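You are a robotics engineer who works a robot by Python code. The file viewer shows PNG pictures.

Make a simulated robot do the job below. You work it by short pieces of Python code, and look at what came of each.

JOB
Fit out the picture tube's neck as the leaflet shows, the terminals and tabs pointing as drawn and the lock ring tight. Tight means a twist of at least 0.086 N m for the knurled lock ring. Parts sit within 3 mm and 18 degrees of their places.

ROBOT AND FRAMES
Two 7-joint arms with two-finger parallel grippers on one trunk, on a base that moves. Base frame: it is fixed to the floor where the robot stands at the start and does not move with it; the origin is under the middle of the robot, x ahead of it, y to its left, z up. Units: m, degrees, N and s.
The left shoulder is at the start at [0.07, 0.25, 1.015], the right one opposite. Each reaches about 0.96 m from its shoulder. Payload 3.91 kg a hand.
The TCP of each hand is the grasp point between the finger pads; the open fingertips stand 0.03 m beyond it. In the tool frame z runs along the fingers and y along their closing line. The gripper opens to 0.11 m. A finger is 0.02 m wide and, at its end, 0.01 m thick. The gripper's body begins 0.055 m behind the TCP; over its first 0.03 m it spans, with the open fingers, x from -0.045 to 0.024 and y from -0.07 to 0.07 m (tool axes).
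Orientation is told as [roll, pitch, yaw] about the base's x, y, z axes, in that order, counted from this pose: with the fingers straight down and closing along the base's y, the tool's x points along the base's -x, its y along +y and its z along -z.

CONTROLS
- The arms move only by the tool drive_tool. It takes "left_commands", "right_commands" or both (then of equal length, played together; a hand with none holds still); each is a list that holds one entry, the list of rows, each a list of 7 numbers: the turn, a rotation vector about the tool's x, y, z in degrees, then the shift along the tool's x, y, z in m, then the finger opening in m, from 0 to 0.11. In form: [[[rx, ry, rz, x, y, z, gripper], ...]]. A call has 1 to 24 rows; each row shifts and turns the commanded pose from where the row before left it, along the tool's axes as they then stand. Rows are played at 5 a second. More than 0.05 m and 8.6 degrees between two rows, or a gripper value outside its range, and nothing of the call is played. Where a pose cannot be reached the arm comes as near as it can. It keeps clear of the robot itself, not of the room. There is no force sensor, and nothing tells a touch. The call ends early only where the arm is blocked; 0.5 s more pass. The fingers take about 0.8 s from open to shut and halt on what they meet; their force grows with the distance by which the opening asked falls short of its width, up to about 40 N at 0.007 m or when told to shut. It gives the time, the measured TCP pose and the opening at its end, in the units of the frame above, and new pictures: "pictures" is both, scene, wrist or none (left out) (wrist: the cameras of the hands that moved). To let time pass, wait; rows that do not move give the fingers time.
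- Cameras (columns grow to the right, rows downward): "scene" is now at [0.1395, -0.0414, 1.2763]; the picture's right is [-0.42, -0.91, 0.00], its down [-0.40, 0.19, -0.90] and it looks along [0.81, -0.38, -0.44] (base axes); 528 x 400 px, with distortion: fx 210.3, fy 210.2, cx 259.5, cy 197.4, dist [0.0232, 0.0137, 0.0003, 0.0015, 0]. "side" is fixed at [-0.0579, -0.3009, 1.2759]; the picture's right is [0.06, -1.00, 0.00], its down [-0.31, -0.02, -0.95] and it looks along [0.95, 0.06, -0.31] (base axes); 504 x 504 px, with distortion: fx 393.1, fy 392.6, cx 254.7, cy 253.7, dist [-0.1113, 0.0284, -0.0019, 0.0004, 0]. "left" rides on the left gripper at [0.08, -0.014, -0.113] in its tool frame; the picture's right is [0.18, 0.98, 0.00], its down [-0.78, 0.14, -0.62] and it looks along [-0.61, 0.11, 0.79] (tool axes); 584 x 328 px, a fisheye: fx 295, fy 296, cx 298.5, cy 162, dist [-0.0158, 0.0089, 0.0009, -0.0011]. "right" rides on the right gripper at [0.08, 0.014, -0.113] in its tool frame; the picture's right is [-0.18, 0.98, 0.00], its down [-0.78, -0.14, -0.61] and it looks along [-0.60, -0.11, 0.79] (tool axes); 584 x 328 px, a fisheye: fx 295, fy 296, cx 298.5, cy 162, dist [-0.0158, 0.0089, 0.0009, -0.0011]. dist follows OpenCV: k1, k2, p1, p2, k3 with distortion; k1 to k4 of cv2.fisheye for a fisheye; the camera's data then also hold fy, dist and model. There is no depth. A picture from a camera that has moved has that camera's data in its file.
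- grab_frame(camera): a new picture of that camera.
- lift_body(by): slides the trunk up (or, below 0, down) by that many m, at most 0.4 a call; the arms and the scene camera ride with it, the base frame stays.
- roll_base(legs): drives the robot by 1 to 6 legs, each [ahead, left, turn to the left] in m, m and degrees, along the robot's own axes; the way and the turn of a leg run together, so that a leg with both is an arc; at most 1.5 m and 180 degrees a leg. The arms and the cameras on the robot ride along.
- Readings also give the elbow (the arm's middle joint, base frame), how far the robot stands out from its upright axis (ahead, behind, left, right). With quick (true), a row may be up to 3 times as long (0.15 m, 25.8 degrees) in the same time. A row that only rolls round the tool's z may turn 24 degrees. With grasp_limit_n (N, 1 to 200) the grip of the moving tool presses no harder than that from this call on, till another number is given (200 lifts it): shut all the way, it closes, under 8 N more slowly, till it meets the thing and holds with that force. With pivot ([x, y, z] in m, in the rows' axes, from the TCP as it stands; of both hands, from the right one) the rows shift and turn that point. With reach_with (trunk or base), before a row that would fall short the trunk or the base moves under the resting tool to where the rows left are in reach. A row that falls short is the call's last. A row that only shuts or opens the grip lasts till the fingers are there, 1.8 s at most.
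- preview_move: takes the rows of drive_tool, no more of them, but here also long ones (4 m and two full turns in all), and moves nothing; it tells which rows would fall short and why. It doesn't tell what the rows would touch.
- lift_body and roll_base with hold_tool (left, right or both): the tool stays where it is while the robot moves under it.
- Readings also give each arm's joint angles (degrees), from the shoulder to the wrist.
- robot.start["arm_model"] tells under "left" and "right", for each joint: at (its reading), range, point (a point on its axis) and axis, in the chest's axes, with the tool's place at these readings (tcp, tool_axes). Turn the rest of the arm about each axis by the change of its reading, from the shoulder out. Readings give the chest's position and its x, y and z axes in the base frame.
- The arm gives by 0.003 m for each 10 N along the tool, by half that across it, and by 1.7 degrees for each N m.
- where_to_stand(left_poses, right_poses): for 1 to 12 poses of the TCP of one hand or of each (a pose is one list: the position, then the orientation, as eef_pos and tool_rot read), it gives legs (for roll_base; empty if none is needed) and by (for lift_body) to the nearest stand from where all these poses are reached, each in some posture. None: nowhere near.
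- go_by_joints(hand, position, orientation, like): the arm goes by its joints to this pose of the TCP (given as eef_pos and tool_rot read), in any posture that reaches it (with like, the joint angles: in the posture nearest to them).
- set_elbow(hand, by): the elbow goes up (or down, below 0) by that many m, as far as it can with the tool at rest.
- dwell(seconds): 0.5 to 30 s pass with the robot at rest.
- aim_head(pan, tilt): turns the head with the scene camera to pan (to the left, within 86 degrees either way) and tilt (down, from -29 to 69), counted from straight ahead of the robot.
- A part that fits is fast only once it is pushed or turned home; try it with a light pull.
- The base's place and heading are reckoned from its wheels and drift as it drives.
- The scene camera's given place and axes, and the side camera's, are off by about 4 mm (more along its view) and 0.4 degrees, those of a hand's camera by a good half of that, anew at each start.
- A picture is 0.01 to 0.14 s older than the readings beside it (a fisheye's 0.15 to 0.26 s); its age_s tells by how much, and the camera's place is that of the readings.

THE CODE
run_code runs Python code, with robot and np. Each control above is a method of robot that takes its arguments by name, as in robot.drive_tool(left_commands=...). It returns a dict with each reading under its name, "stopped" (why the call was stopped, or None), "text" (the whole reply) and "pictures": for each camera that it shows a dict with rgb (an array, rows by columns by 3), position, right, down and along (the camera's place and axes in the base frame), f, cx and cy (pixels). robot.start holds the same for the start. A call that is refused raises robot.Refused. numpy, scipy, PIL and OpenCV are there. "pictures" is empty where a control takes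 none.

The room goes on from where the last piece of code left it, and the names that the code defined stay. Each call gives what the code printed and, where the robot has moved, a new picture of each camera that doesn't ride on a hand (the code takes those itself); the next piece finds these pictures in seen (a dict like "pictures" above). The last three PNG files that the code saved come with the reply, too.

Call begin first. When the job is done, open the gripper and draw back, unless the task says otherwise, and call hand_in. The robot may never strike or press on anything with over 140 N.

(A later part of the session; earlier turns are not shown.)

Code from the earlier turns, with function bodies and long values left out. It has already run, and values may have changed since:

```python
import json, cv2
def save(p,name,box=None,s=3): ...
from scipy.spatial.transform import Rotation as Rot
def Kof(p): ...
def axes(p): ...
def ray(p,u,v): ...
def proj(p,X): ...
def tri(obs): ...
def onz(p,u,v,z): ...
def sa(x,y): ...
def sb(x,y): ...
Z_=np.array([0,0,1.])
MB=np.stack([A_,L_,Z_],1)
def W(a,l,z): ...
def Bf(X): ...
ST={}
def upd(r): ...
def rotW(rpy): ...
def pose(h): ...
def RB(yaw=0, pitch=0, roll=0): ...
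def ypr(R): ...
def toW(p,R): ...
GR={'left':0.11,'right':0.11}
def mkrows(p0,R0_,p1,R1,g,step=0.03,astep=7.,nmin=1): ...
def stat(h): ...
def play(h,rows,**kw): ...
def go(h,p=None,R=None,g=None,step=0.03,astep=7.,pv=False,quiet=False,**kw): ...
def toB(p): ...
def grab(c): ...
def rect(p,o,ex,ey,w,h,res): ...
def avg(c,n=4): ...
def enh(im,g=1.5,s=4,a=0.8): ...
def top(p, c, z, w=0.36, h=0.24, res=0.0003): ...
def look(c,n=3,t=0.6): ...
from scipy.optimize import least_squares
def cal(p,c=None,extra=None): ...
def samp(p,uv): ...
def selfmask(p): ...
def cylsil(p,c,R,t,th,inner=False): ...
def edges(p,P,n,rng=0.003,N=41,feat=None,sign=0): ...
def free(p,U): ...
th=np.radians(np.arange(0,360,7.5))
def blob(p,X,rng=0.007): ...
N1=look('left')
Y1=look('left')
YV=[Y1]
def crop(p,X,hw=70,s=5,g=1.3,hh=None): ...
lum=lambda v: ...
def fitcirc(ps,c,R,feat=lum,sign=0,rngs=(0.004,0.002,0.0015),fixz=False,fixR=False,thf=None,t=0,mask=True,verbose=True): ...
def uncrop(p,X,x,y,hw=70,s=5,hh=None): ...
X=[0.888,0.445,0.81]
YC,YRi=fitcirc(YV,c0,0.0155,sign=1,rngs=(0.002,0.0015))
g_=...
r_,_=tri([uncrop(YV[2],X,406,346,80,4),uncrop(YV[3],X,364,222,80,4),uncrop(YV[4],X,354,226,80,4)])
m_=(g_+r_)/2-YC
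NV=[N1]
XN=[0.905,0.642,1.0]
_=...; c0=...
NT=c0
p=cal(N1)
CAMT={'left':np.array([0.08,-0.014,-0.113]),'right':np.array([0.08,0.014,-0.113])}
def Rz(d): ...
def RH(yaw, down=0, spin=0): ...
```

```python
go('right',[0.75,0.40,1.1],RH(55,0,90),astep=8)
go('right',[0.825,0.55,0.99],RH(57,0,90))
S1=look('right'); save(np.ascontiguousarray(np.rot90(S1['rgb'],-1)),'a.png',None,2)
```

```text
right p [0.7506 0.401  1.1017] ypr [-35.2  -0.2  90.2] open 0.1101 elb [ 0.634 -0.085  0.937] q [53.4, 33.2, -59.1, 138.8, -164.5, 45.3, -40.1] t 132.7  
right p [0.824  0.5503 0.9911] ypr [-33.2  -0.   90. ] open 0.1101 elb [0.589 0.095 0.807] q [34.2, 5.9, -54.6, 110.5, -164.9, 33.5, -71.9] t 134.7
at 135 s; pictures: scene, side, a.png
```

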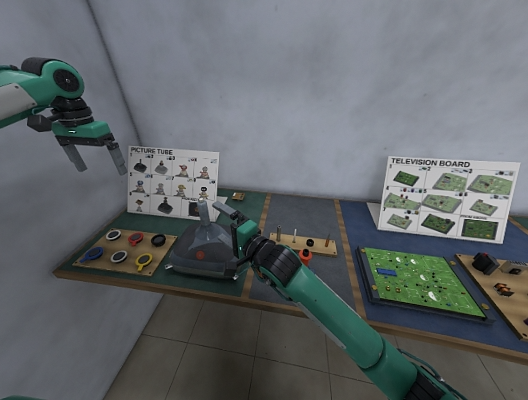

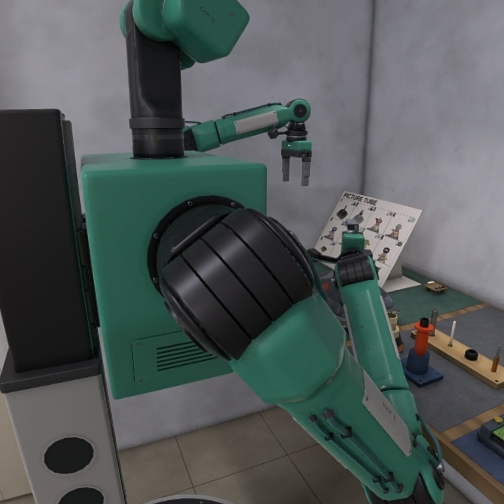

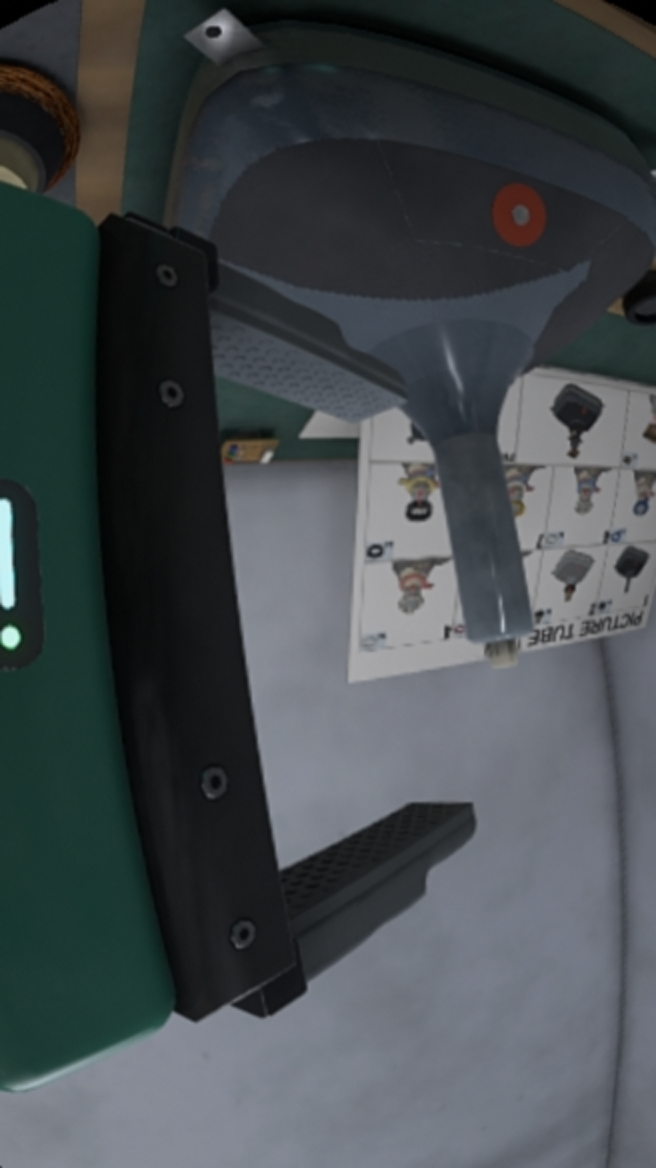

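```python
def side(p,c,z0,z1,hw=0.06,res=0.00015,g=1.4,grid=0.01):
    p=cal(p);d=np.array([c[0],c[1],0])-p['position']*[1,1,0];d/=np.linalg.norm(d);ex_=np.cross(d,Z_)
    im=rect(p,np.array([c[0],c[1],z1])-ex_*hw,ex_,[0,0,-1],2*hw,z1-z0,res);im=enh(im,g,0.0008/res,0.6).copy()
    for z in np.arange(np.ceil(z0/grid)*grid,z1,grid):
        y=int((z1-z)/res);cv2.line(im,(0,y),(25,y),(255,255,0),1);cv2.line(im,(im.shape[1]-25,y),(im.shape[1],y),(255,255,0),1);cv2.putText(im,'%.3f'%z,(28,y+4),0,0.4,(255,255,0),1)
    for x in np.arange(-np.floor(hw/grid)*grid,hw,grid):
        xx=int(round((x+hw)/res));cv2.line(im,(xx,0),(xx,30 if abs(x)<1e-6 else 12),(255,255,0),1);cv2.line(im,(xx,im.shape[0]-12),(xx,im.shape[0]),(255,255,0),1)
    return im
save(side(S1,NT,0.85,1.03,0.06,0.00017),'a.png',None,1)
save(S1,'b.png',None,2)
am=robot.start['arm_model']
def FK(h,q):
    m=am[h];R=np.eye(3);t=np.zeros(3);pts=[]
    for i in range(7):
        P=np.array(m['point'][i]);a=np.array(m['axis'][i]);a=a/np.linalg.norm(a)
        pts.append(R@P+t)
        Ri=Rot.from_rotvec(a*np.radians(q[i]-m['at'][i])).as_matrix()
        t=t+R@(P-Ri@P);R=R@Ri
    tcp=R@np.array(m['tcp'])+t
    return tcp,R@np.array(m['tool_axes']),np.array(pts)
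def chest():
    return np.array(ST['chest position']),np.array(ST['chest axes'])
for h in('left','right'):
    t,R,pts=FK(h,ST[h+'_joint angles']);c,C=chest()
    print(Bf(c+C@t),Bf(c+C.T@t),pose(h)[0]);print(MB.T@C@R,pose(h)[1])
```

```text
[-0.4733  0.52    1.1371] [0.8635 0.8994 1.1335] [0.8685 0.8974 1.1313]
[[ 0.6015 -0.7988  0.0036]
 [-0.7989 -0.6016  0.0017]
 [ 0.0009 -0.0039 -1.    ]] [[-1.     -0.0018 -0.0035]
 [-0.0017  1.     -0.0035]
 [ 0.0035 -0.0035 -1.    ]]
[-0.1693  0.6941  0.9967] [0.8193 0.5519 0.9933] [0.8241 0.5506 0.9912]
[[ 0.0771  0.0053 -0.997 ]
 [-0.997  -0.0109 -0.0771]
 [-0.0112  0.9999  0.0044]] [[-0.8368  0.      0.5476]
 [ 0.5476  0.      0.8368]
 [ 0.      1.     -0.    ]]
at 135 s; pictures: a.png, b.png
```

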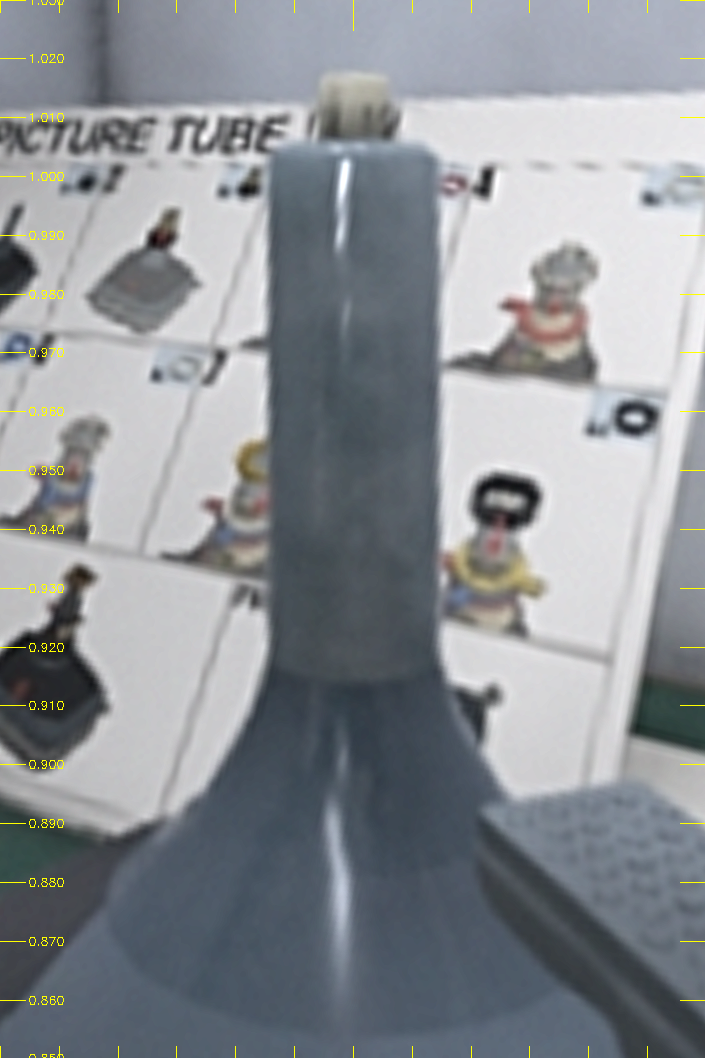

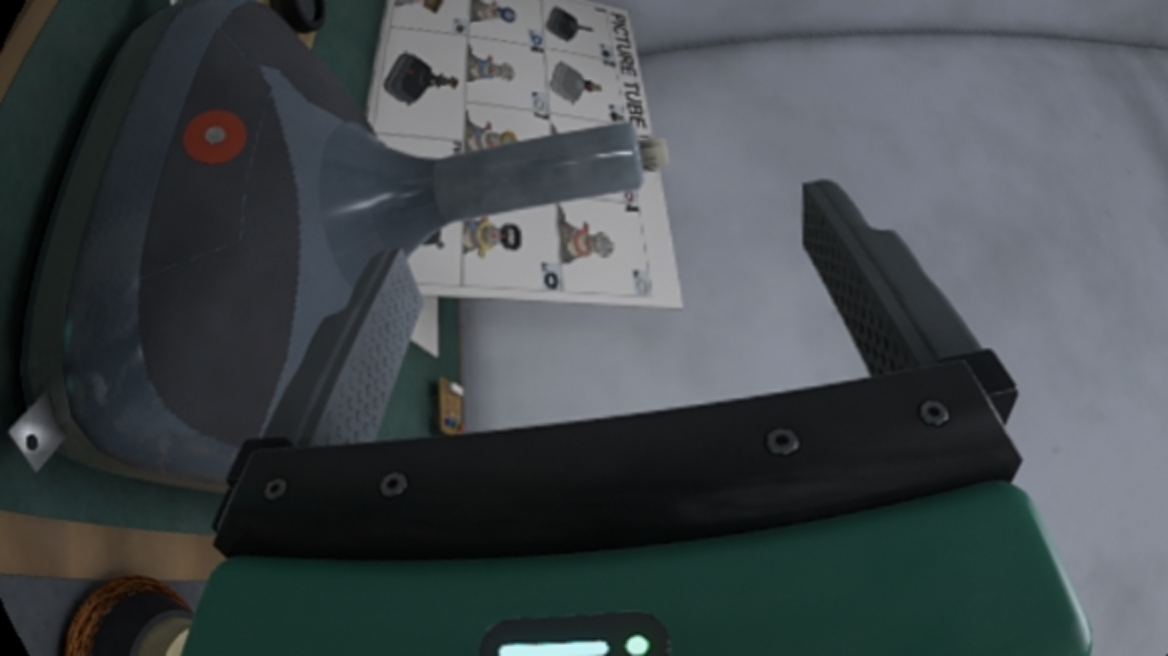

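```python
def FKB(h,q):
    t,R,pts=FK(h,q);c,C=chest();m=am[h]
    R=R@np.linalg.inv(np.array(m['tool_axes']))@np.array(m['tool_axes']).T
    return Bf(c+C.T@t),MB.T@C.T@R,Bf(c+pts@C)
def IK(h,p,R,q0,elb=None,w=0.02):
    rg=np.array(am[h]['range'])
    def f(q):
        t,Rr,pts=FKB(h,q);o=[(t-p)*100,Rot.from_matrix(R.T@Rr).as_rotvec()*20]
        o.append([(pts[3,2]-elb)*5] if elb is not None else (q-q0)*0.001)
        return np.concatenate(o)
    q0=np.clip(np.array(q0,float),rg[:,0]+.01,rg[:,1]-.01)
    so=least_squares(f,q0,bounds=(rg[:,0],rg[:,1]),max_nfev=60);return so.x,np.linalg.norm(so.fun[:6]),FKB(h,so.x)[2][3]
rs=np.random.RandomState(0)
def allIK(h,p,R,elb,n=14):
    rg=np.array(am[h]['range']);out=[]
    for i in range(n):
        q,e,el=IK(h,np.array(p),R,rs.uniform(rg[:,0],rg[:,1])*0.7,elb)
        if e<0.05 and not any(np.abs(q-o[0]).max()<5 for o in out): out.append((q,el))
    for q,el in out: print('  ',q.round(0),el.round(3))
print('view');allIK('right',[0.825,0.55,0.99],RH(57,0,90),1.0)
print('hold');allIK('right',[0.89,0.63,0.91],RH(57,8,180),1.0)
print('park');allIK('right',[0.78,0.25,1.05],RH(35,10,180),1.0)
```

```text
view
   [ 65.  17. -86. 110. -17. -33. 172.] [0.702 0.021 0.971]
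   [ 10. -23. -27. 110.  33. -52.  51.] [0.435 0.288 0.779]
   [  74.   17.  -96.  110.  -25.  -37. -172.] [0.723 0.022 1.026]
hold
   [ 71.   4. -96.  86. 161.  26.  94.] [0.729 0.112 1.   ]
   [ 20. -23. -30.  86.  31. -41. 144.] [0.497 0.288 0.799]
   [ 71.   4. -96.  86. -19. -26. -86.] [0.729 0.112 1.   ]
park
   [  51.   58.  -59.  144.   12.  -49. -118.] [ 0.532 -0.206  1.   ]
   [ 14.   3.  -6. 144.  32. -78. 172.] [0.466 0.103 0.752]
at 135 s; pictures: none, as the robot has not moved
```

```python
go('right',[0.76,0.45,1.03],RH(57,0,90))
go('right',[0.78,0.33,1.17],RH(45,0,90))
pp=np.array([0.84,0.22,1.15]);R=RH(25,0,180)
allIK('right',pp,R,1.05)
q,e,el=IK('right',pp,R,[60,40,-80,125,0,-40,-100],1.05);print(q,e,el)
w=toW(pp,R)
try:
    r=upd(robot.go_by_joints(hand='right',position=[float(x) for x in w[:3]],orientation=[float(x) for x in w[3:]],like=[float(x) for x in q]));stat('right')
except robot.Refused as e: print(e)
```

```text
right p [0.7586 0.4484 1.0287] ypr [-32.7   0.1  89.8] open 0.1101 elb [0.545 0.026 0.793] q [26.8, 15.7, -45.7, 131.0, -155.8, 43.5, -77.4] t 136.8  
right p [0.7801 0.3299 1.1702] ypr [-44.9   0.4  90.1] open 0.1101 elb [ 0.617 -0.008  0.862] q [41.6, 19.4, -27.7, 140.5, -147.6, 66.9, -66.8] t 138.6  
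   [  66.   57.  -60.  138.   11.  -54. -110.] [ 0.568 -0.203  1.05 ]
[  66.3271   56.6277  -60.228   138.078    10.5131  -53.6169 -109.7033] 6.705966049776853e-13 [ 0.5678 -0.2027  1.05  ]
solution.py:74: UserWarning: Gimbal lock detected. Setting third angle to zero since it is not possible to uniquely determine all angles.
right p [0.8409 0.2203 1.1494] ypr [-38.9 -89.7 116.2] open 0.1101 elb [ 0.564 -0.219  1.133] q [89.5, 60.0, -86.0, 138.5, 4.1, -52.7, -93.2] t 142.6
at 143 s; pictures: scene, side
```

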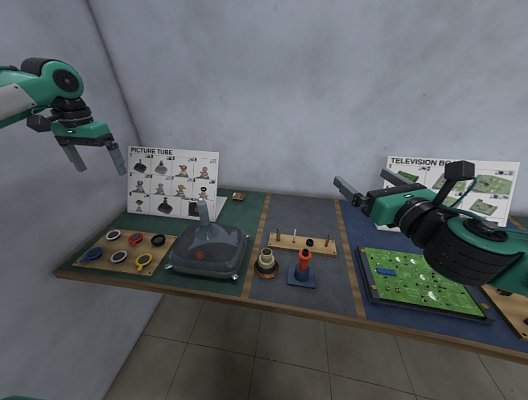

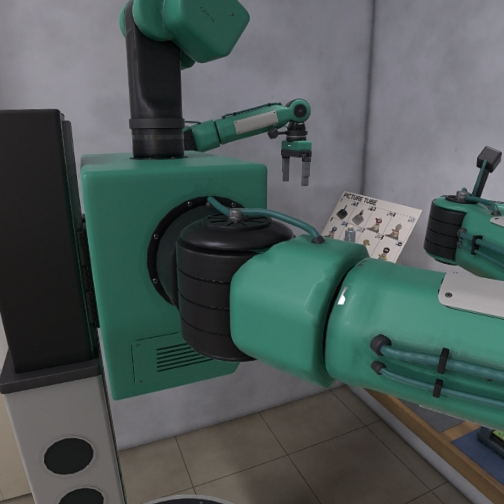

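```python
import warnings; warnings.filterwarnings('ignore')
an,_=tri([(cal(S1),107.2,67.3),(cal(Y1),1303/2.5,153/2.5)]);print('anode',an,_,np.degrees(np.arctan2(*(an-NT)[[1,0]])))
go('right',[0.85,0.08,1.13],RH(15,5,180))
go('left',[0.88,0.62,1.13],RB(-70,0),astep=8)
go('left',[YC[0],YC[1],1.10],RB(-158,0),astep=8,g=0.065)
go('left',[YC[0],YC[1],0.90],RB(-158,0))
p=look('left');print(fitcirc([p],YC,YRi,sign=1,fixz=True));stat('left');save(p,'a.png',None,2)
```

```text
anode [0.8232 0.6445 0.8498] [0.0007, 0.0007] -179.70610221595095
right p [0.8493 0.0801 1.1302] ypr [-168.3  -85.    -3.5] open 0.1101 elb [ 0.445 -0.268  1.136] q [89.0, 78.9, -86.0, 136.5, 11.8, -42.0, -98.5] t 144.1  
left p [0.8808 0.6225 1.1292] ypr [-70.3  -0.2  -0.2] open 0.1102 elb [0.629 0.893 1.265] q [117.1, 46.1, -100.2, 95.8, 109.4, -97.8, -20.0] t 147.1  
left p [0.8746 0.4363 1.0992] ypr [-157.9   -0.3    0.1] open 0.0655 elb [0.714 0.77  1.25 ] q [107.9, 25.8, -91.2, 92.6, 106.0, -95.7, -89.5] t 149.9  
left p [0.875  0.4411 0.9006] ypr [-157.9   -0.3    0. ] open 0.0655 elb [0.729 0.779 1.149] q [93.2, 27.0, -100.4, 97.0, 91.4, -80.7, -87.2] t 152.3  
circle [0.874  0.4384 0.8422] R 0.015 [(47, 0.15)]
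(array([0.874 , 0.4384, 0.8422]), np.float64(0.015006626583002631))
left p [0.8749 0.441  0.9007] ypr [-157.9   -0.3    0. ] open 0.0655 elb [0.729 0.779 1.149] q [93.2, 27.0, -100.4, 97.0, 91.4, -80.7, -87.2] t 152.9
at 153 s; pictures: scene, side, a.png
```

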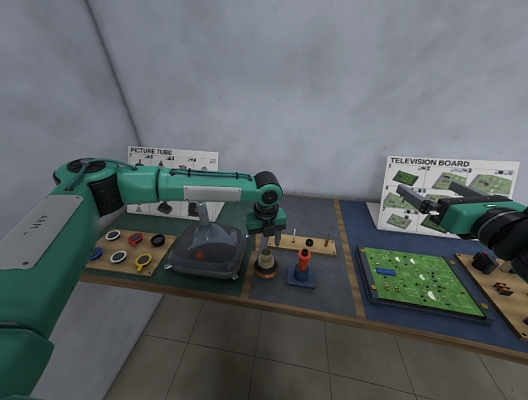

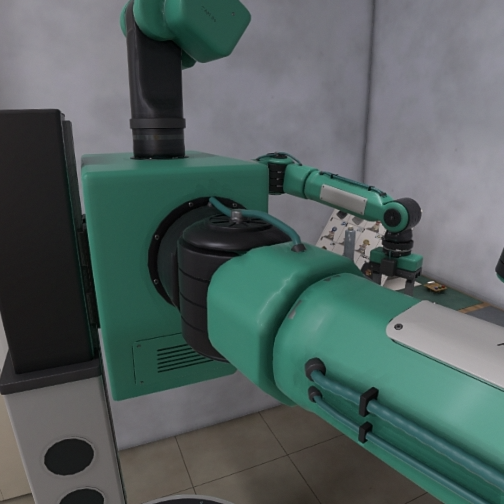

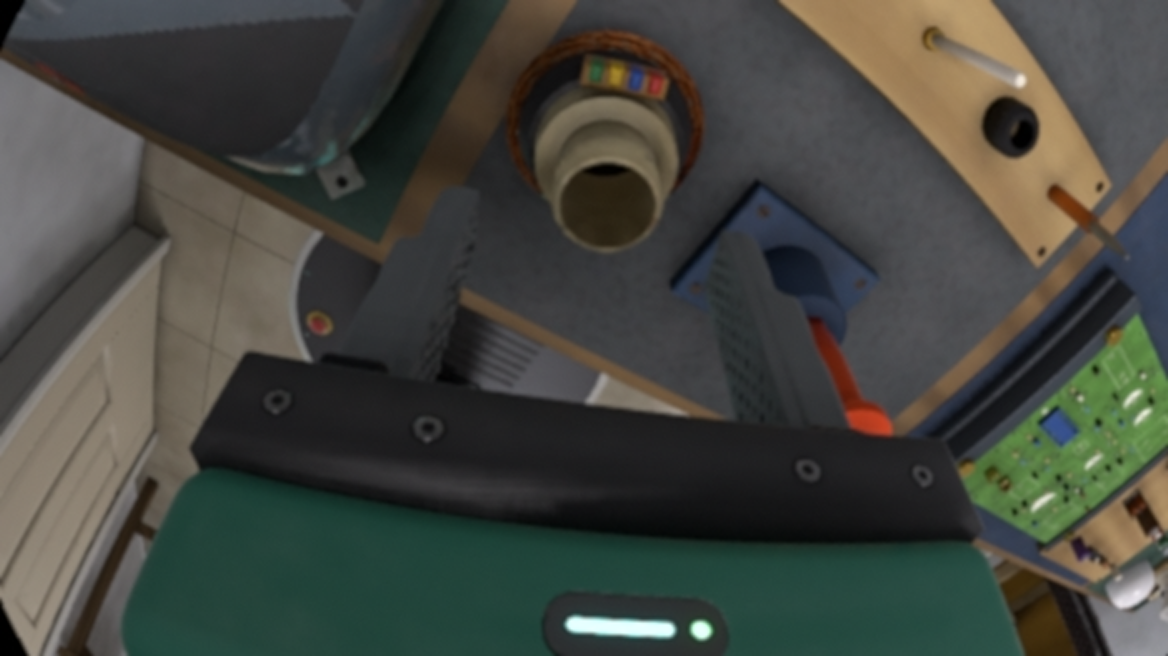

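```python
def fine(h,p,R,tol=0.0006,n=3,quiet=False,**kw):
    go(h,p,R,quiet=True,**kw)
    for i in range(n):
        upd(robot.dwell(seconds=0.5));p0,Rc=pose(h)
        if np.linalg.norm(p0-p)<tol and np.degrees(Rot.from_matrix(Rc.T@R).magnitude())<0.35: break
        go(h,p,R,quiet=True)
    if not quiet: stat(h)
def overlay(p,pts,box,s=5,g=1.5,col=(255,0,255)):
    p=cal(p);M=np.array([[1/s,0,box[0]],[0,1/s,box[1]]]);im=cv2.warpAffine(p['rgb'],M,(int((box[2]-box[0])*s),int((box[3]-box[1])*s)),flags=cv2.INTER_CUBIC|cv2.WARP_INVERSE_MAP)
    im=enh(im,g,s*1.2,0.7).copy()
    if len(pts):
        for u in proj(p,pts): cv2.circle(im,(int(round((u[0]-box[0])*s)),int(round((u[1]-box[1])*s))),2,col,-1)
    return im
def tips(h,op=None):
    P,R=pose(h);op=ST[h+'_opening'] if op is None else op
    return np.array([P+R@np.array([x,s*(op/2+y),z]) for x in(-.01,.01) for s in(-1,1) for y,z in((0,0.03),(0.01,0.03),(0,0.02),(0,0.01),(0,0))])
fine('left',np.array([YC[0],YC[1],0.856]),RB(-158,0),step=0.015)
p=look('left');save(overlay(p,tips('left'),(170,0,440,220),4.5,1.8),'a.png',None,1)
print(fitcirc([p],YC,YRi,sign=1,fixz=True))
```

```text
left p [0.873 0.438 0.855] ypr [-157.8   -0.2   -0.4] open 0.0655 elb [0.735 0.774 1.127] q [89.1, 25.7, -102.5, 95.4, 87.7, -77.6, -86.8] t 157.0  
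circle [0.8736 0.438  0.8422] R 0.0153 [(47, 0.17)]
(array([0.8736, 0.438 , 0.8422]), np.float64(0.015252676284819838))
at 158 s; pictures: scene, side, a.png
```

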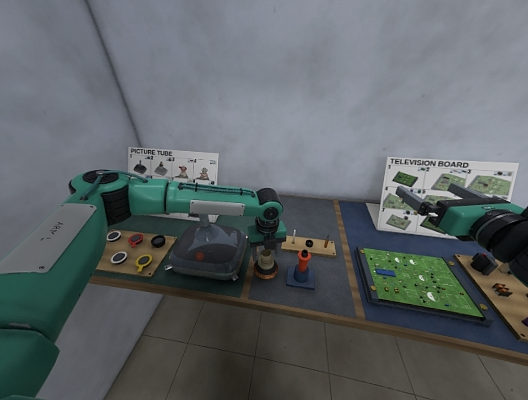

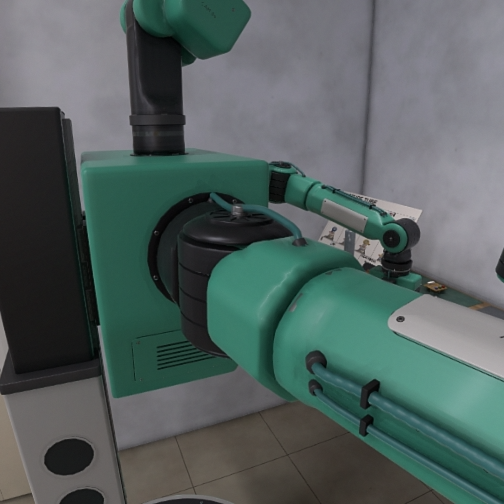

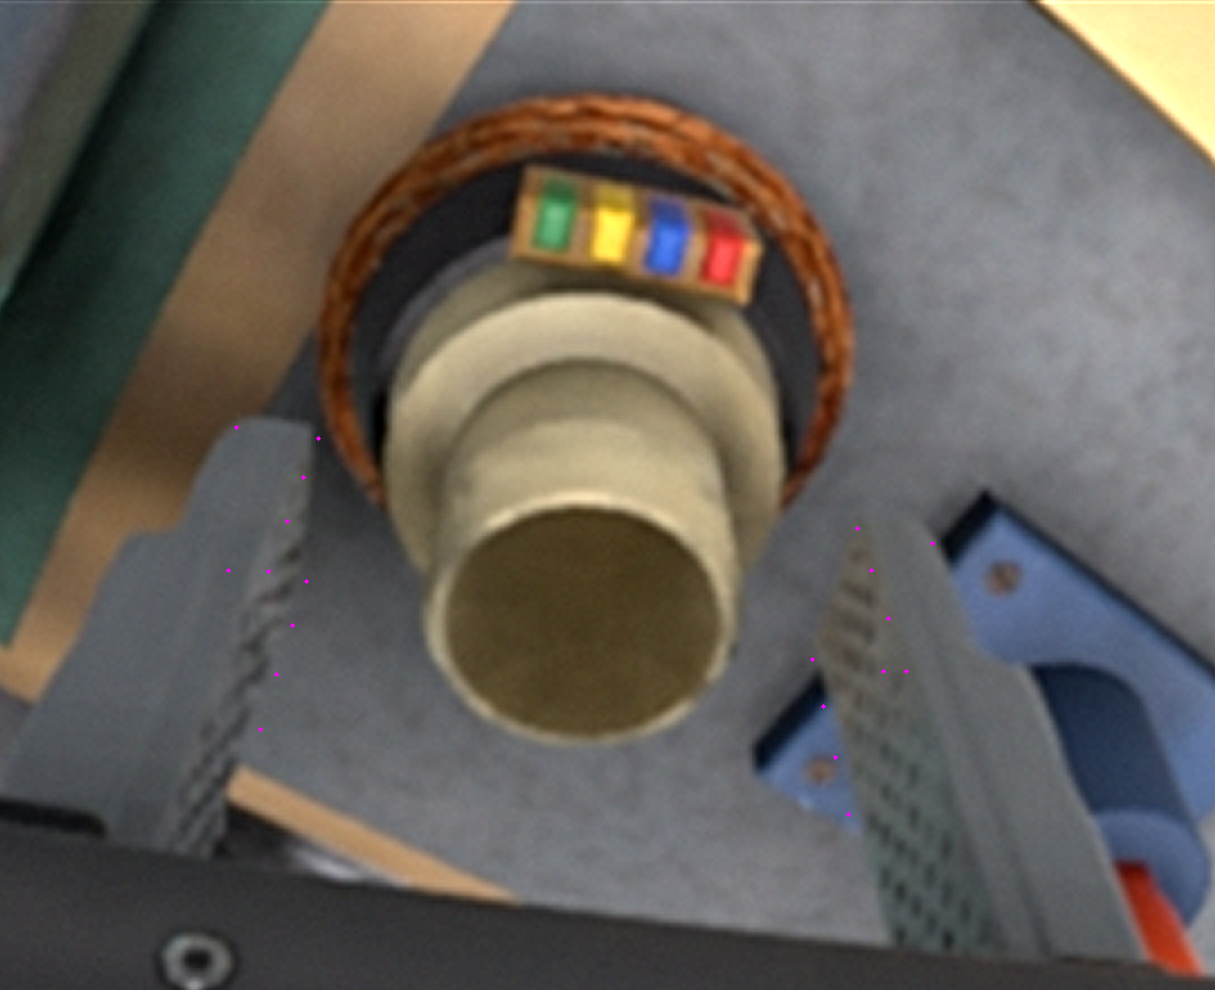

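```python
def grip(h,g,F=None,n=1):
    GR[h]=g;kw={} if F is None else {'grasp_limit_n':F}
    r=play(h,[[0,0,0,0,0,0,g]]*n,**kw);upd(robot.dwell(seconds=0.5));stat(h);return r
def rel(h,d,step=0.01,R=None,**kw):
    p0,Rc=pose(h);rows=mkrows(p0,Rc,p0+np.array(d,float),Rc if R is None else R@Rc,GR[h],step,kw.pop('astep',7.));return play(h,rows,**kw)
rel('left',[0.0006,0,0])
grip('left',0.0,20)
G0=look('left')
rel('left',[0,0,0.04]);G1=look('left');stat('left')
save(np.hstack([overlay(p,[],(200,0,400,200),3.5,1.6) for p in(G0,G1)]),'a.png',None,1)
P,R=pose('left');c,_=fitcirc([G1],YC+[0,0,0.04],YRi,sign=1,fixz=True,mask=False);print(c-P)
```

```text
left p [0.8734 0.4392 0.8534] ypr [-158.2    0.1   -0.3] open 0.0344 elb [0.733 0.771 1.127] q [89.0, 25.9, -102.3, 95.4, 87.9, -77.6, -87.4] t 160.6  
left p [0.8736 0.4392 0.8931] ypr [-158.2    0.3   -0.5] open 0.0344 elb [0.731 0.778 1.146] q [91.7, 26.5, -99.9, 96.5, 90.5, -81.0, -87.4] t 163.0  
circle [0.873  0.4381 0.8822] R 0.0154 [(37, 0.15)]
[-0.0006 -0.0012 -0.0109]
at 163 s; pictures: scene, side, a.png
```

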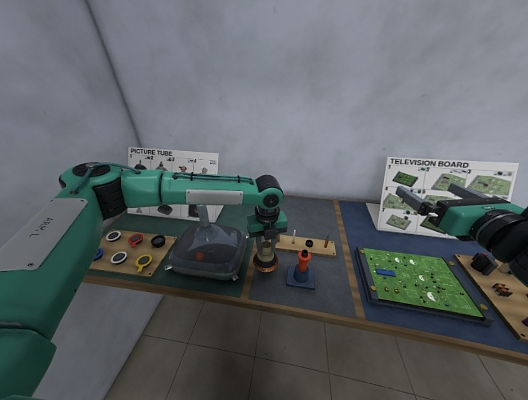

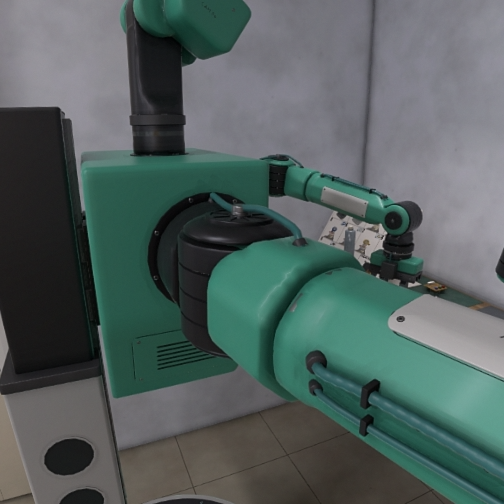

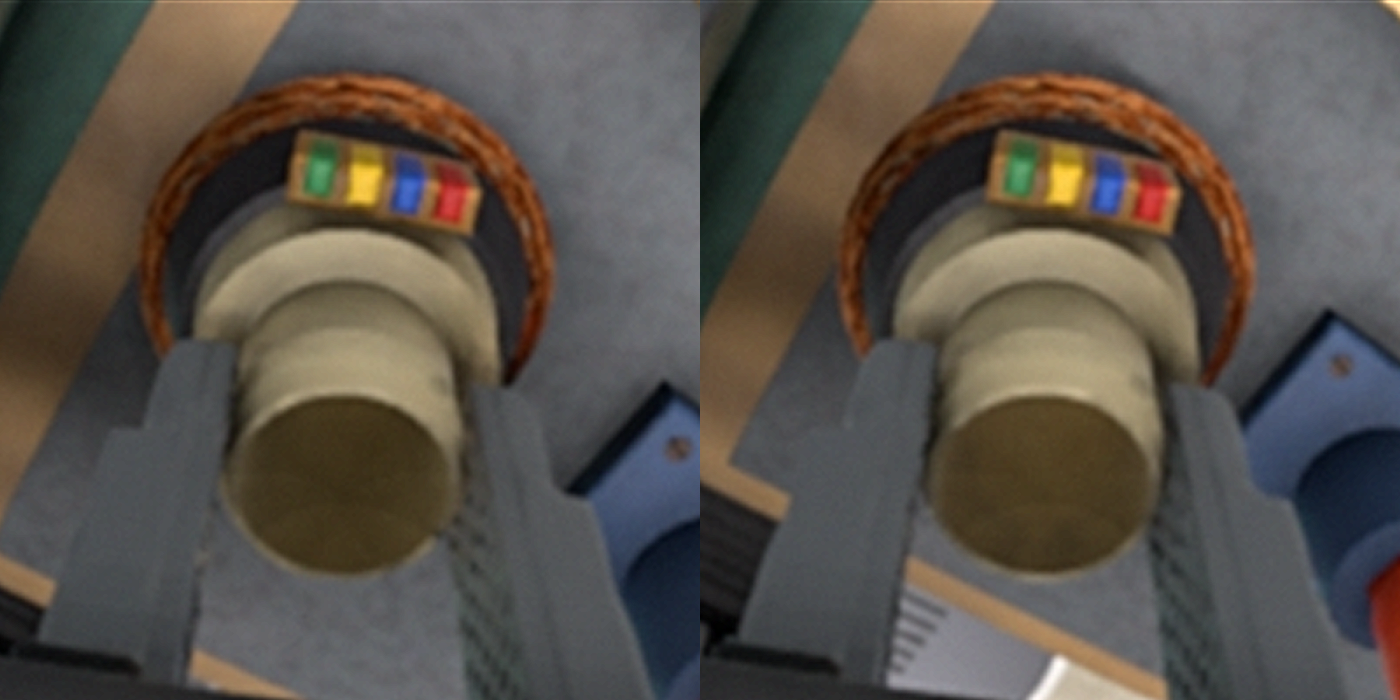

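```python
go('left',[0.874,0.44,1.145],RB(-158,0),step=0.025)
go('left',[0.89,0.55,1.145],RB(-60,0),astep=6)
fine('left',np.array([NT[0],NT[1],1.135]),RB(0,0),astep=6,step=0.015)
def viewpose(hd,dist,z,ang=19,down=0,c=None):
    c=NT if c is None else c
    R=RH(hd-ang,0,-90)
    ax=np.array([-np.sin(np.radians(hd)),np.cos(np.radians(hd)),0]);Rd=Rot.from_rotvec(ax*np.radians(down)).as_matrix()
    R=Rd@R;d=Rd@np.array([np.cos(np.radians(hd)),np.sin(np.radians(hd)),0])
    cam=np.array([c[0],c[1],z])-dist*d
    return cam-R@CAMT['right'],R
pp,R=viewpose(75,0.27,1.0);print(pp)
go('right',[0.82,0.33,1.08],RH(45,0,-90),astep=8,g=0.06)
go('right',pp,R)
S=look('right');save(side(S,NT,0.96,1.15,0.07,0.0002),'a.png',None,1)
p=look('left');save(p,'b.png',None,2)
```

```text
left p [0.8726 0.441  1.1436] ypr [-158.2   -0.2    0.1] open 0.0344 elb [0.71  0.769 1.266] q [110.0, 25.3, -88.2, 90.3, 108.0, -99.8, -90.5] t 166.2  
left p [0.889  0.5496 1.148 ] ypr [-59.8  -0.    0.1] open 0.0344 elb [0.661 0.844 1.288] q [117.2, 36.9, -98.9, 92.0, 111.7, -96.8, -4.2] t 170.0  
left p [0.9022 0.6471 1.1358] ypr [-0.1  0.1  0.2] open 0.0344 elb [0.619 0.889 1.286] q [121.5, 45.4, -107.8, 91.2, 111.4, -94.8, 44.1] t 176.4  
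[0.8274 0.5225 1.014 ]
right p [0.8199 0.3295 1.0788] ypr [135.    0.2 -90. ] open 0.0595 elb [ 0.6   -0.154  0.989] q [58.1, 45.9, -65.7, 133.8, 4.0, -37.8, -24.5] t 179.3  
right p [0.8272 0.524  1.0116] ypr [146.1  -0.3 -90. ] open 0.0595 elb [0.668 0.007 0.926] q [55.4, 18.5, -73.8, 114.2, -4.1, -33.3, -29.6] t 181.1
at 182 s; pictures: scene, side, a.png, b.png
```

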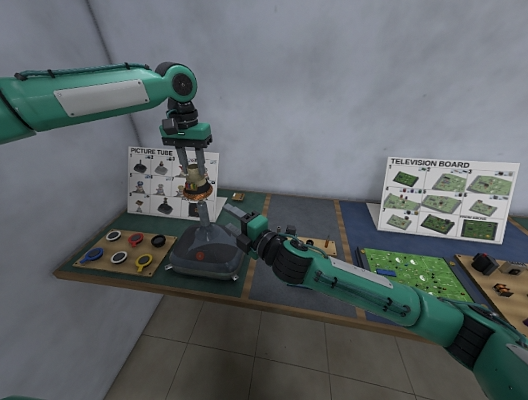

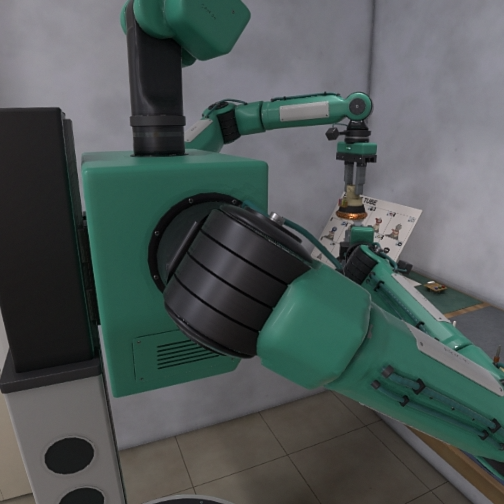

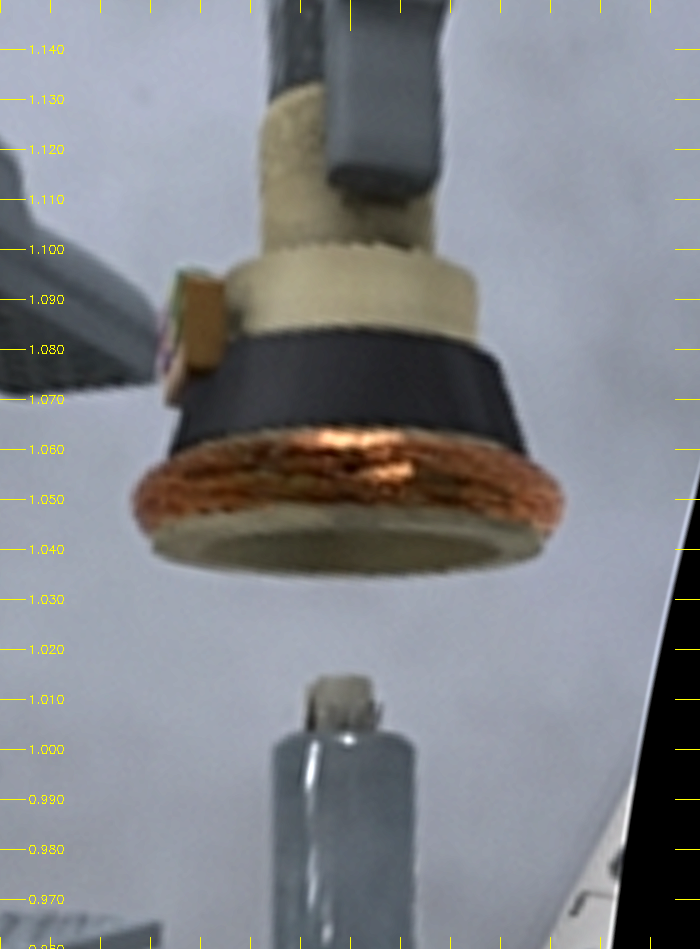

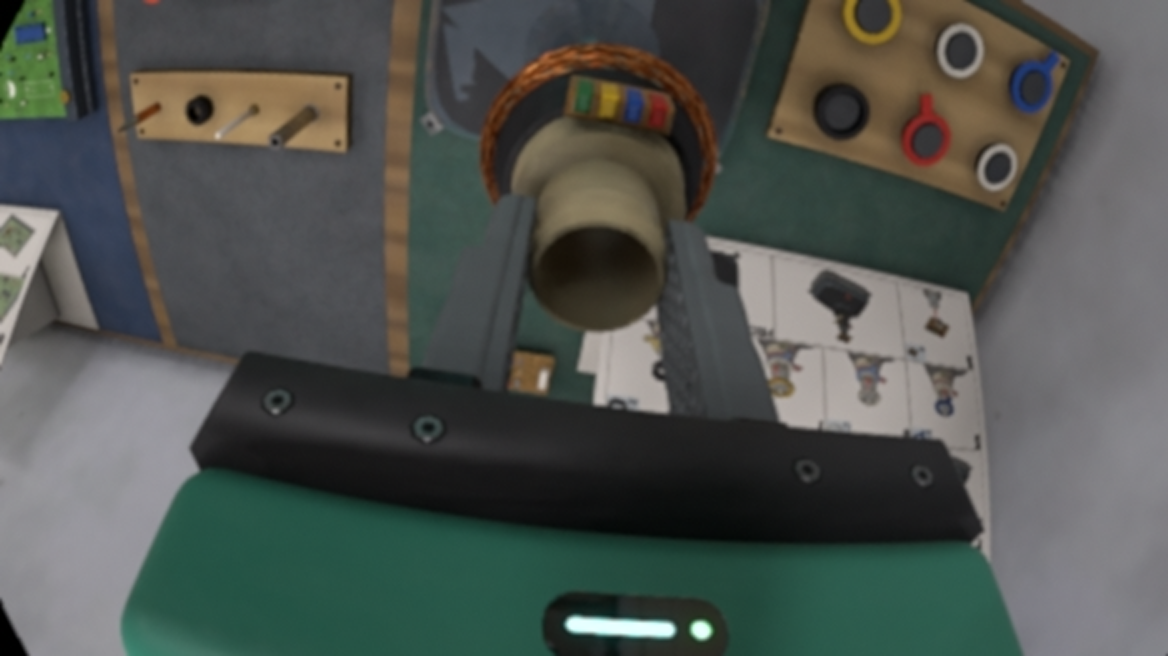

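```python
def pr(h='left',ref=None):
    p,R=pose(h);print(((p-(np.array([NT[0],NT[1],1.135]) if ref is None else ref))*1e3).round(1),ypr(R).round(1),ST['clock'],ST['chest position'])
pr()
for d in [(0,0,0),(0,0,0),(-0.001,-0.001,0),(0,0,0),(-0.001,-0.001,0),(0.001,0.001,0),(0,0,-0.005),(0,0,0)]:
    rel('left',d);print(d,end=' ');pr();upd(robot.dwell(seconds=0.6));print('   dwell',end=' ');pr()
```

```text
[1.7 3.2 0.3] [-0.2  0.2  0.1] 182.3 [0.4672, -0.0868, 1.1372]
(0, 0, 0) [1.1 0.7 0.2] [-0.2  0.2  0.1] 183.2 [0.4671, -0.0868, 1.1372]
   dwell [1.2 0.6 0.1] [-0.2  0.2  0.1] 183.8 [0.4672, -0.0868, 1.1372]
(0, 0, 0) [1.2 0.8 0.1] [-0.2  0.2  0.1] 184.0 [0.4672, -0.0868, 1.1372]
   dwell [1.2 0.8 0.2] [-0.2  0.2  0.1] 184.6 [0.4672, -0.0868, 1.1372]
(-0.001, -0.001, 0) [-0.  -0.2 -0.4] [-0.2  0.2  0.1] 185.1 [0.4671, -0.0868, 1.1372]
   dwell [ 0.1 -0.  -0.3] [-0.2  0.2  0.1] 185.7 [0.4672, -0.0868, 1.1372]
(0, 0, 0) [ 0.1 -0.  -0.4] [-0.2  0.2  0.1] 186.0 [0.4672, -0.0868, 1.1372]
   dwell [ 0.1 -0.  -0.4] [-0.2  0.2  0.1] 186.6 [0.4672, -0.0868, 1.1372]
(-0.001, -0.001, 0) [-0.6 -1.   1.1] [-0.2  0.2  0.1] 187.3 [0.4672, -0.0868, 1.1372]
   dwell [-0.7 -0.8  1.3] [-0.2  0.2  0.1] 187.9 [0.4672, -0.0868, 1.1372]
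(0.001, 0.001, 0) [1.6 1.2 0.3] [-0.2  0.2  0.1] 188.3 [0.4672, -0.0868, 1.1372]
   dwell [1.5 1.2 0.3] [-0.2  0.2  0.1] 188.9 [0.4672, -0.0868, 1.1372]
(0, 0, -0.005) [ 2.   0.2 -5.3] [-0.2  0.1  0.1] 189.6 [0.4672, -0.0868, 1.1372]
   dwell [ 2.   0.1 -5.2] [-0.2  0.1  0.1] 190.2 [0.4672, -0.0868, 1.1372]
(0, 0, 0) [ 2.   0.1 -5.2] [-0.2  0.1  0.1] 190.4 [0.4672, -0.0868, 1.1372]
   dwell [ 2.   0.1 -5.2] [-0.2  0.1  0.1] 191.0 [0.4672, -0.0868, 1.1372]
at 191 s; pictures: scene, side
```

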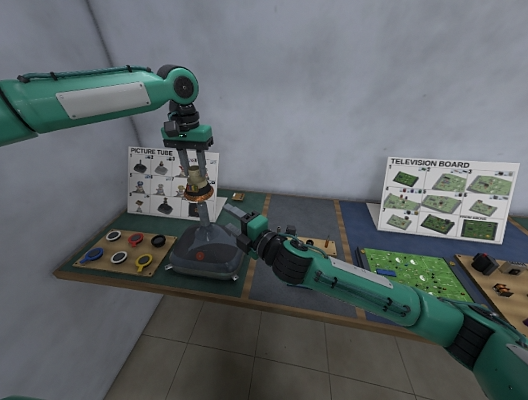

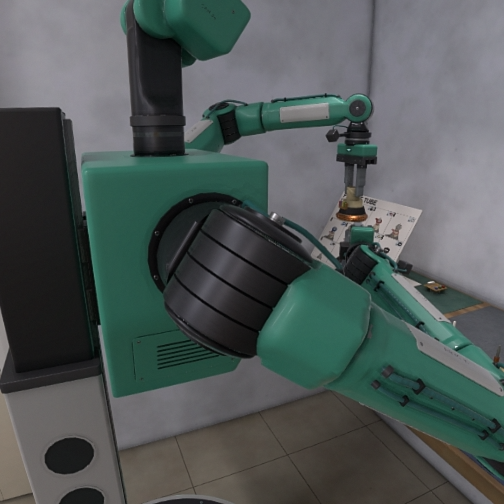

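```python
CMD={'left':[np.array([NT[0]+0.0008,NT[1]+0.0002,1.1302]),RB(-0.2,0.15,0.1)],'right':list(pose('right'))}
def play(h,rows,**kw):
    for i in range(0,len(rows),24):
        r=upd(robot.drive_tool(**{h+'_commands':[rows[i:i+24]]},**kw))
        if r['stopped'] or 'short' in r['text']:
            print('!!',r['stopped'],[l for l in r['text'].split('\n') if 'short' in l]);CMD[h]=list(pose(h));ST['bad']=True;return r
        p,R=CMD[h]
        for w in rows[i:i+24]:
            p=p+R@np.array(w[3:6]);R=R@Rot.from_rotvec(np.radians(w[:3])).as_matrix()
        CMD[h]=[p,R]
    ST['bad']=False
    return r
def sync(h,k=0.3):
    p,R=pose(h);c,C=CMD[h];CMD[h]=[c+k*(p-c),C@Rot.from_rotvec(k*Rot.from_matrix(C.T@R).as_rotvec()).as_matrix()]
def err(h):
    p,R=pose(h);c,C=CMD[h];return ((p-c)*1e3).round(1),np.degrees(Rot.from_matrix(R@C.T).as_rotvec()).round(1)
def go(h,p=None,R=None,g=None,step=0.03,astep=7.,pv=False,quiet=False,k=0.3,**kw):
    p0,Rc=CMD[h]
    p=p0 if p is None else np.array(p,float); R=Rc if R is None else R
    if g is not None and not pv: GR[h]=g
    rows=mkrows(p0,Rc,p,R,GR[h],step,astep)
    if pv:
        r=robot.preview_move(**{h+'_commands':[rows[:24]]}); print(len(rows),r['text']);return r
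    r=play(h,rows,**kw)
    if not quiet: print(err(h),end=' ');stat(h)
    if k: sync(h,k)
    return r
def rel(h,d,step=0.01,R=None,**kw):
    p0,Rc=CMD[h];kw.setdefault('k',0);kw.setdefault('quiet',True);return go(h,p0+np.array(d,float),Rc if R is None else R@Rc,step=step,**kw)
def descend(h,xy,z1,R,dz=0.005,lim=0.002,step=0.0025):
    while CMD[h][0][2]>z1+1e-5:
        z=max(z1,CMD[h][0][2]-dz);go(h,[xy[0],xy[1],z],R,step=step,k=0,quiet=True);e=err(h);print('%.4f'%z,e,ST[h+'_opening'])
        if ST['bad'] or e[0][2]>lim*1e3: print('contact');return False
    return True
go('left',[NT[0],NT[1],1.11],RB(0,0),step=0.01)
go('left',[NT[0],NT[1],1.09],RB(0,0),step=0.01)
descend('left',NT,1.03,RB(0,0))
S=look('right');save(side(S,NT,0.88,1.08,0.07,0.0002),'a.png',None,1)
p=look('left');save(overlay(p,[],(200,0,400,200),4,1.6),'b.png',None,1)
```

```text
(array([ 0.2,  0.3, -0.6]), array([ 0.1, -0.1, -0.2])) left p [0.9006 0.6451 1.1094] ypr [-0.2  0.1  0.1] open 0.0344 elb [0.619 0.894 1.277] q [120.1, 46.0, -108.6, 93.4, 110.2, -92.5, 45.2] t 192.0  
(array([-1.9,  0.3,  2. ]), array([-0.3, -0.1, -0.1])) left p [0.8985 0.6451 1.092 ] ypr [-0.1  0.1 -0.3] open 0.0344 elb [0.624 0.897 1.271] q [118.4, 46.7, -108.7, 94.5, 109.2, -90.8, 45.7] t 192.8  
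1.0856 (array([ 1.7,  0.4, -0.7]), array([-0.2,  0. , -0.1])) 0.0344
1.0806 (array([0.8, 1.4, 0.1]), array([-0.2,  0. , -0.1])) 0.0344
1.0756 (array([-0.2,  0.1,  1.8]), array([-0.3,  0. , -0.1])) 0.0344
1.0706 (array([ 0.9,  0.4, -0.1]), array([-0.2,  0. , -0.1])) 0.0344
1.0656 (array([ 0.8, -0. , -1.2]), array([-0.2,  0. , -0.1])) 0.0344
1.0606 (array([ 0.8, -1.9,  0.8]), array([-0.2,  0. , -0.1])) 0.0344
1.0556 (array([-1.1, -0.4,  0.7]), array([-0.2,  0. , -0.1])) 0.0344
1.0506 (array([ 0.1, -0.1,  1.5]), array([-0.2,  0. , -0.1])) 0.0344
1.0456 (array([ 0.6, -0.6,  0.9]), array([-0.2,  0. , -0.1])) 0.0344
1.0406 (array([ 0.5,  1. , -0. ]), array([-0.2,  0. , -0.1])) 0.0344
1.0356 (array([ 0.5, -0.5,  0.5]), array([-0.2,  0. , -0.1])) 0.0344
1.0306 (array([ 1. , -2.8,  0.8]), array([-0.2, -0.1, -0.1])) 0.0344
1.0300 (array([-0.3, -0.4,  1.1]), array([-0.2,  0. , -0.1])) 0.0344
at 203 s; pictures: scene, side, a.png, b.png
```

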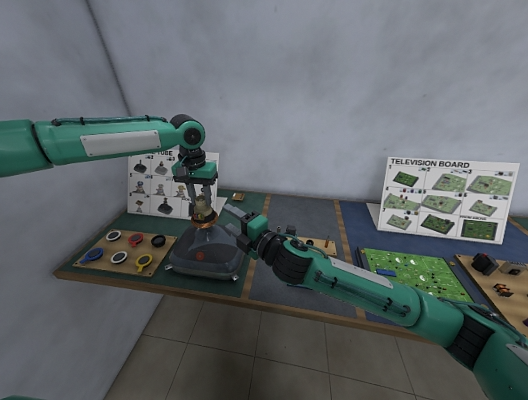

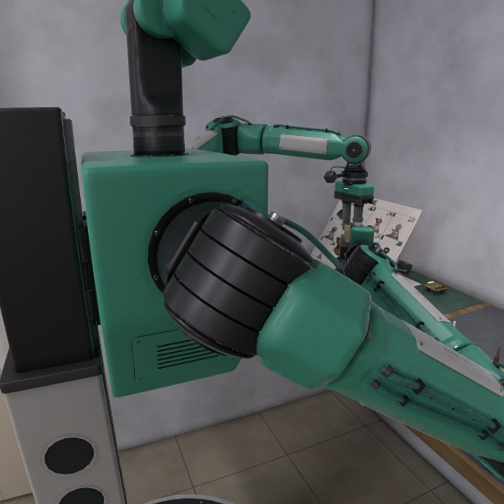

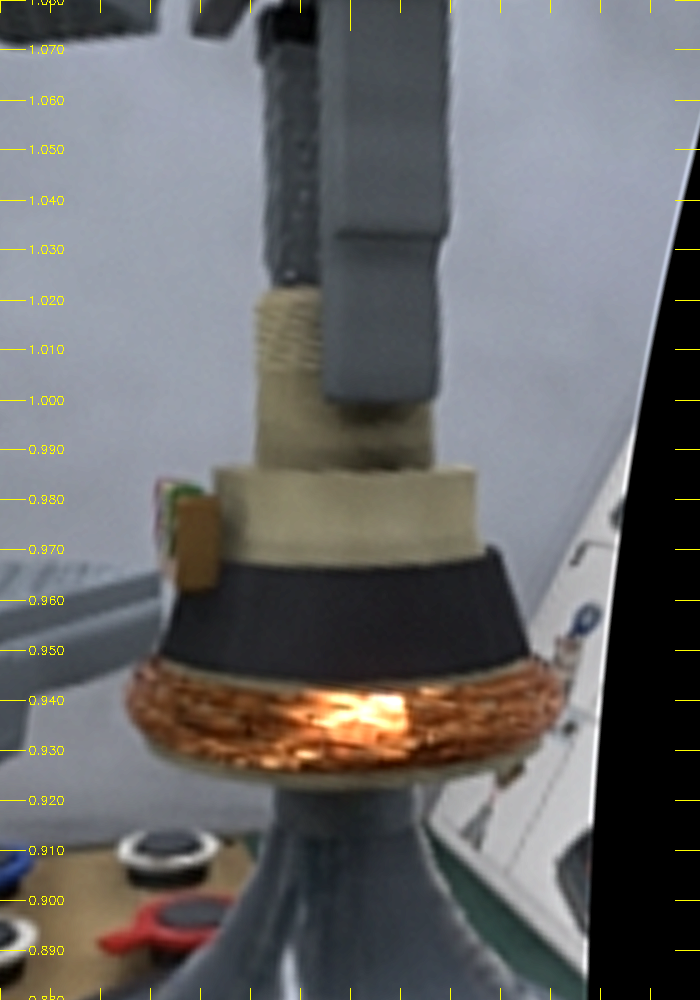

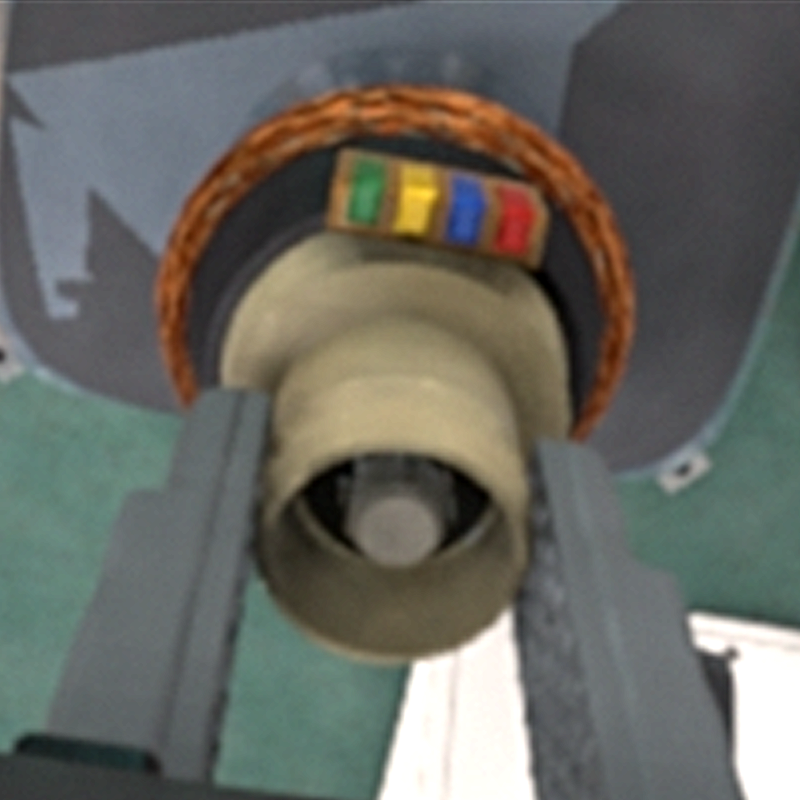

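```python
descend('left',NT,0.995,RB(0,0),lim=0.003)
descend('left',NT,0.975,RB(0,0),dz=0.002,lim=0.0025,step=0.001)
S=look('right');save(side(S,NT,0.85,1.05,0.07,0.0002),'a.png',None,1)
p=look('left');save(overlay(p,[],(200,0,400,200),4,1.6),'b.png',None,1);stat('left')
```

```text
1.0250 (array([-0.3, -0. ,  1.1]), array([-0.2,  0. , -0.1])) 0.0344
1.0200 (array([ 0.7, -0.9,  0.8]), array([-0.2, -0.1, -0.1])) 0.0344
1.0150 (array([-0.9, -0.8, -0.6]), array([-0.2, -0.1, -0.1])) 0.0344
1.0100 (array([-0.1, -0.6, -0.1]), array([-0.2,  0. , -0.1])) 0.0344
1.0050 (array([ 0.1, -1. ,  0.1]), array([-0.2,  0. , -0.1])) 0.0344
1.0000 (array([ 0.8,  0.3, -0.1]), array([-0.2,  0. , -0.1])) 0.0344
0.9950 (array([-0.1, -0.2, -0.2]), array([-0.2,  0. , -0.1])) 0.0344
0.9930 (array([-0.7,  0.2,  0.8]), array([-0.2,  0. , -0.1])) 0.0344
0.9910 (array([-0.1, -1.3,  1.2]), array([-0.2, -0.1, -0.1])) 0.0344
0.9890 (array([ 0.3, -0.3,  1.3]), array([-0.2,  0. , -0.1])) 0.0344
0.9870 (array([-0.2, -0.1,  0.7]), array([-0.2,  0. , -0.1])) 0.0344
0.9850 (array([-0.5,  1.1,  1.1]), array([-0.2,  0. , -0.1])) 0.0344
0.9830 (array([-1.1, -0.4,  2.7]), array([-0.2, -0.1, -0.1])) 0.0344
contact
left p [0.8993 0.6445 0.9857] ypr [-0.1  0.1 -0.2] open 0.0344 elb [0.636 0.901 1.232] q [110.4, 47.6, -112.5, 98.0, 102.5, -81.0, 47.5] t 214.0
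at 214 s; pictures: scene, side, a.png, b.png
```

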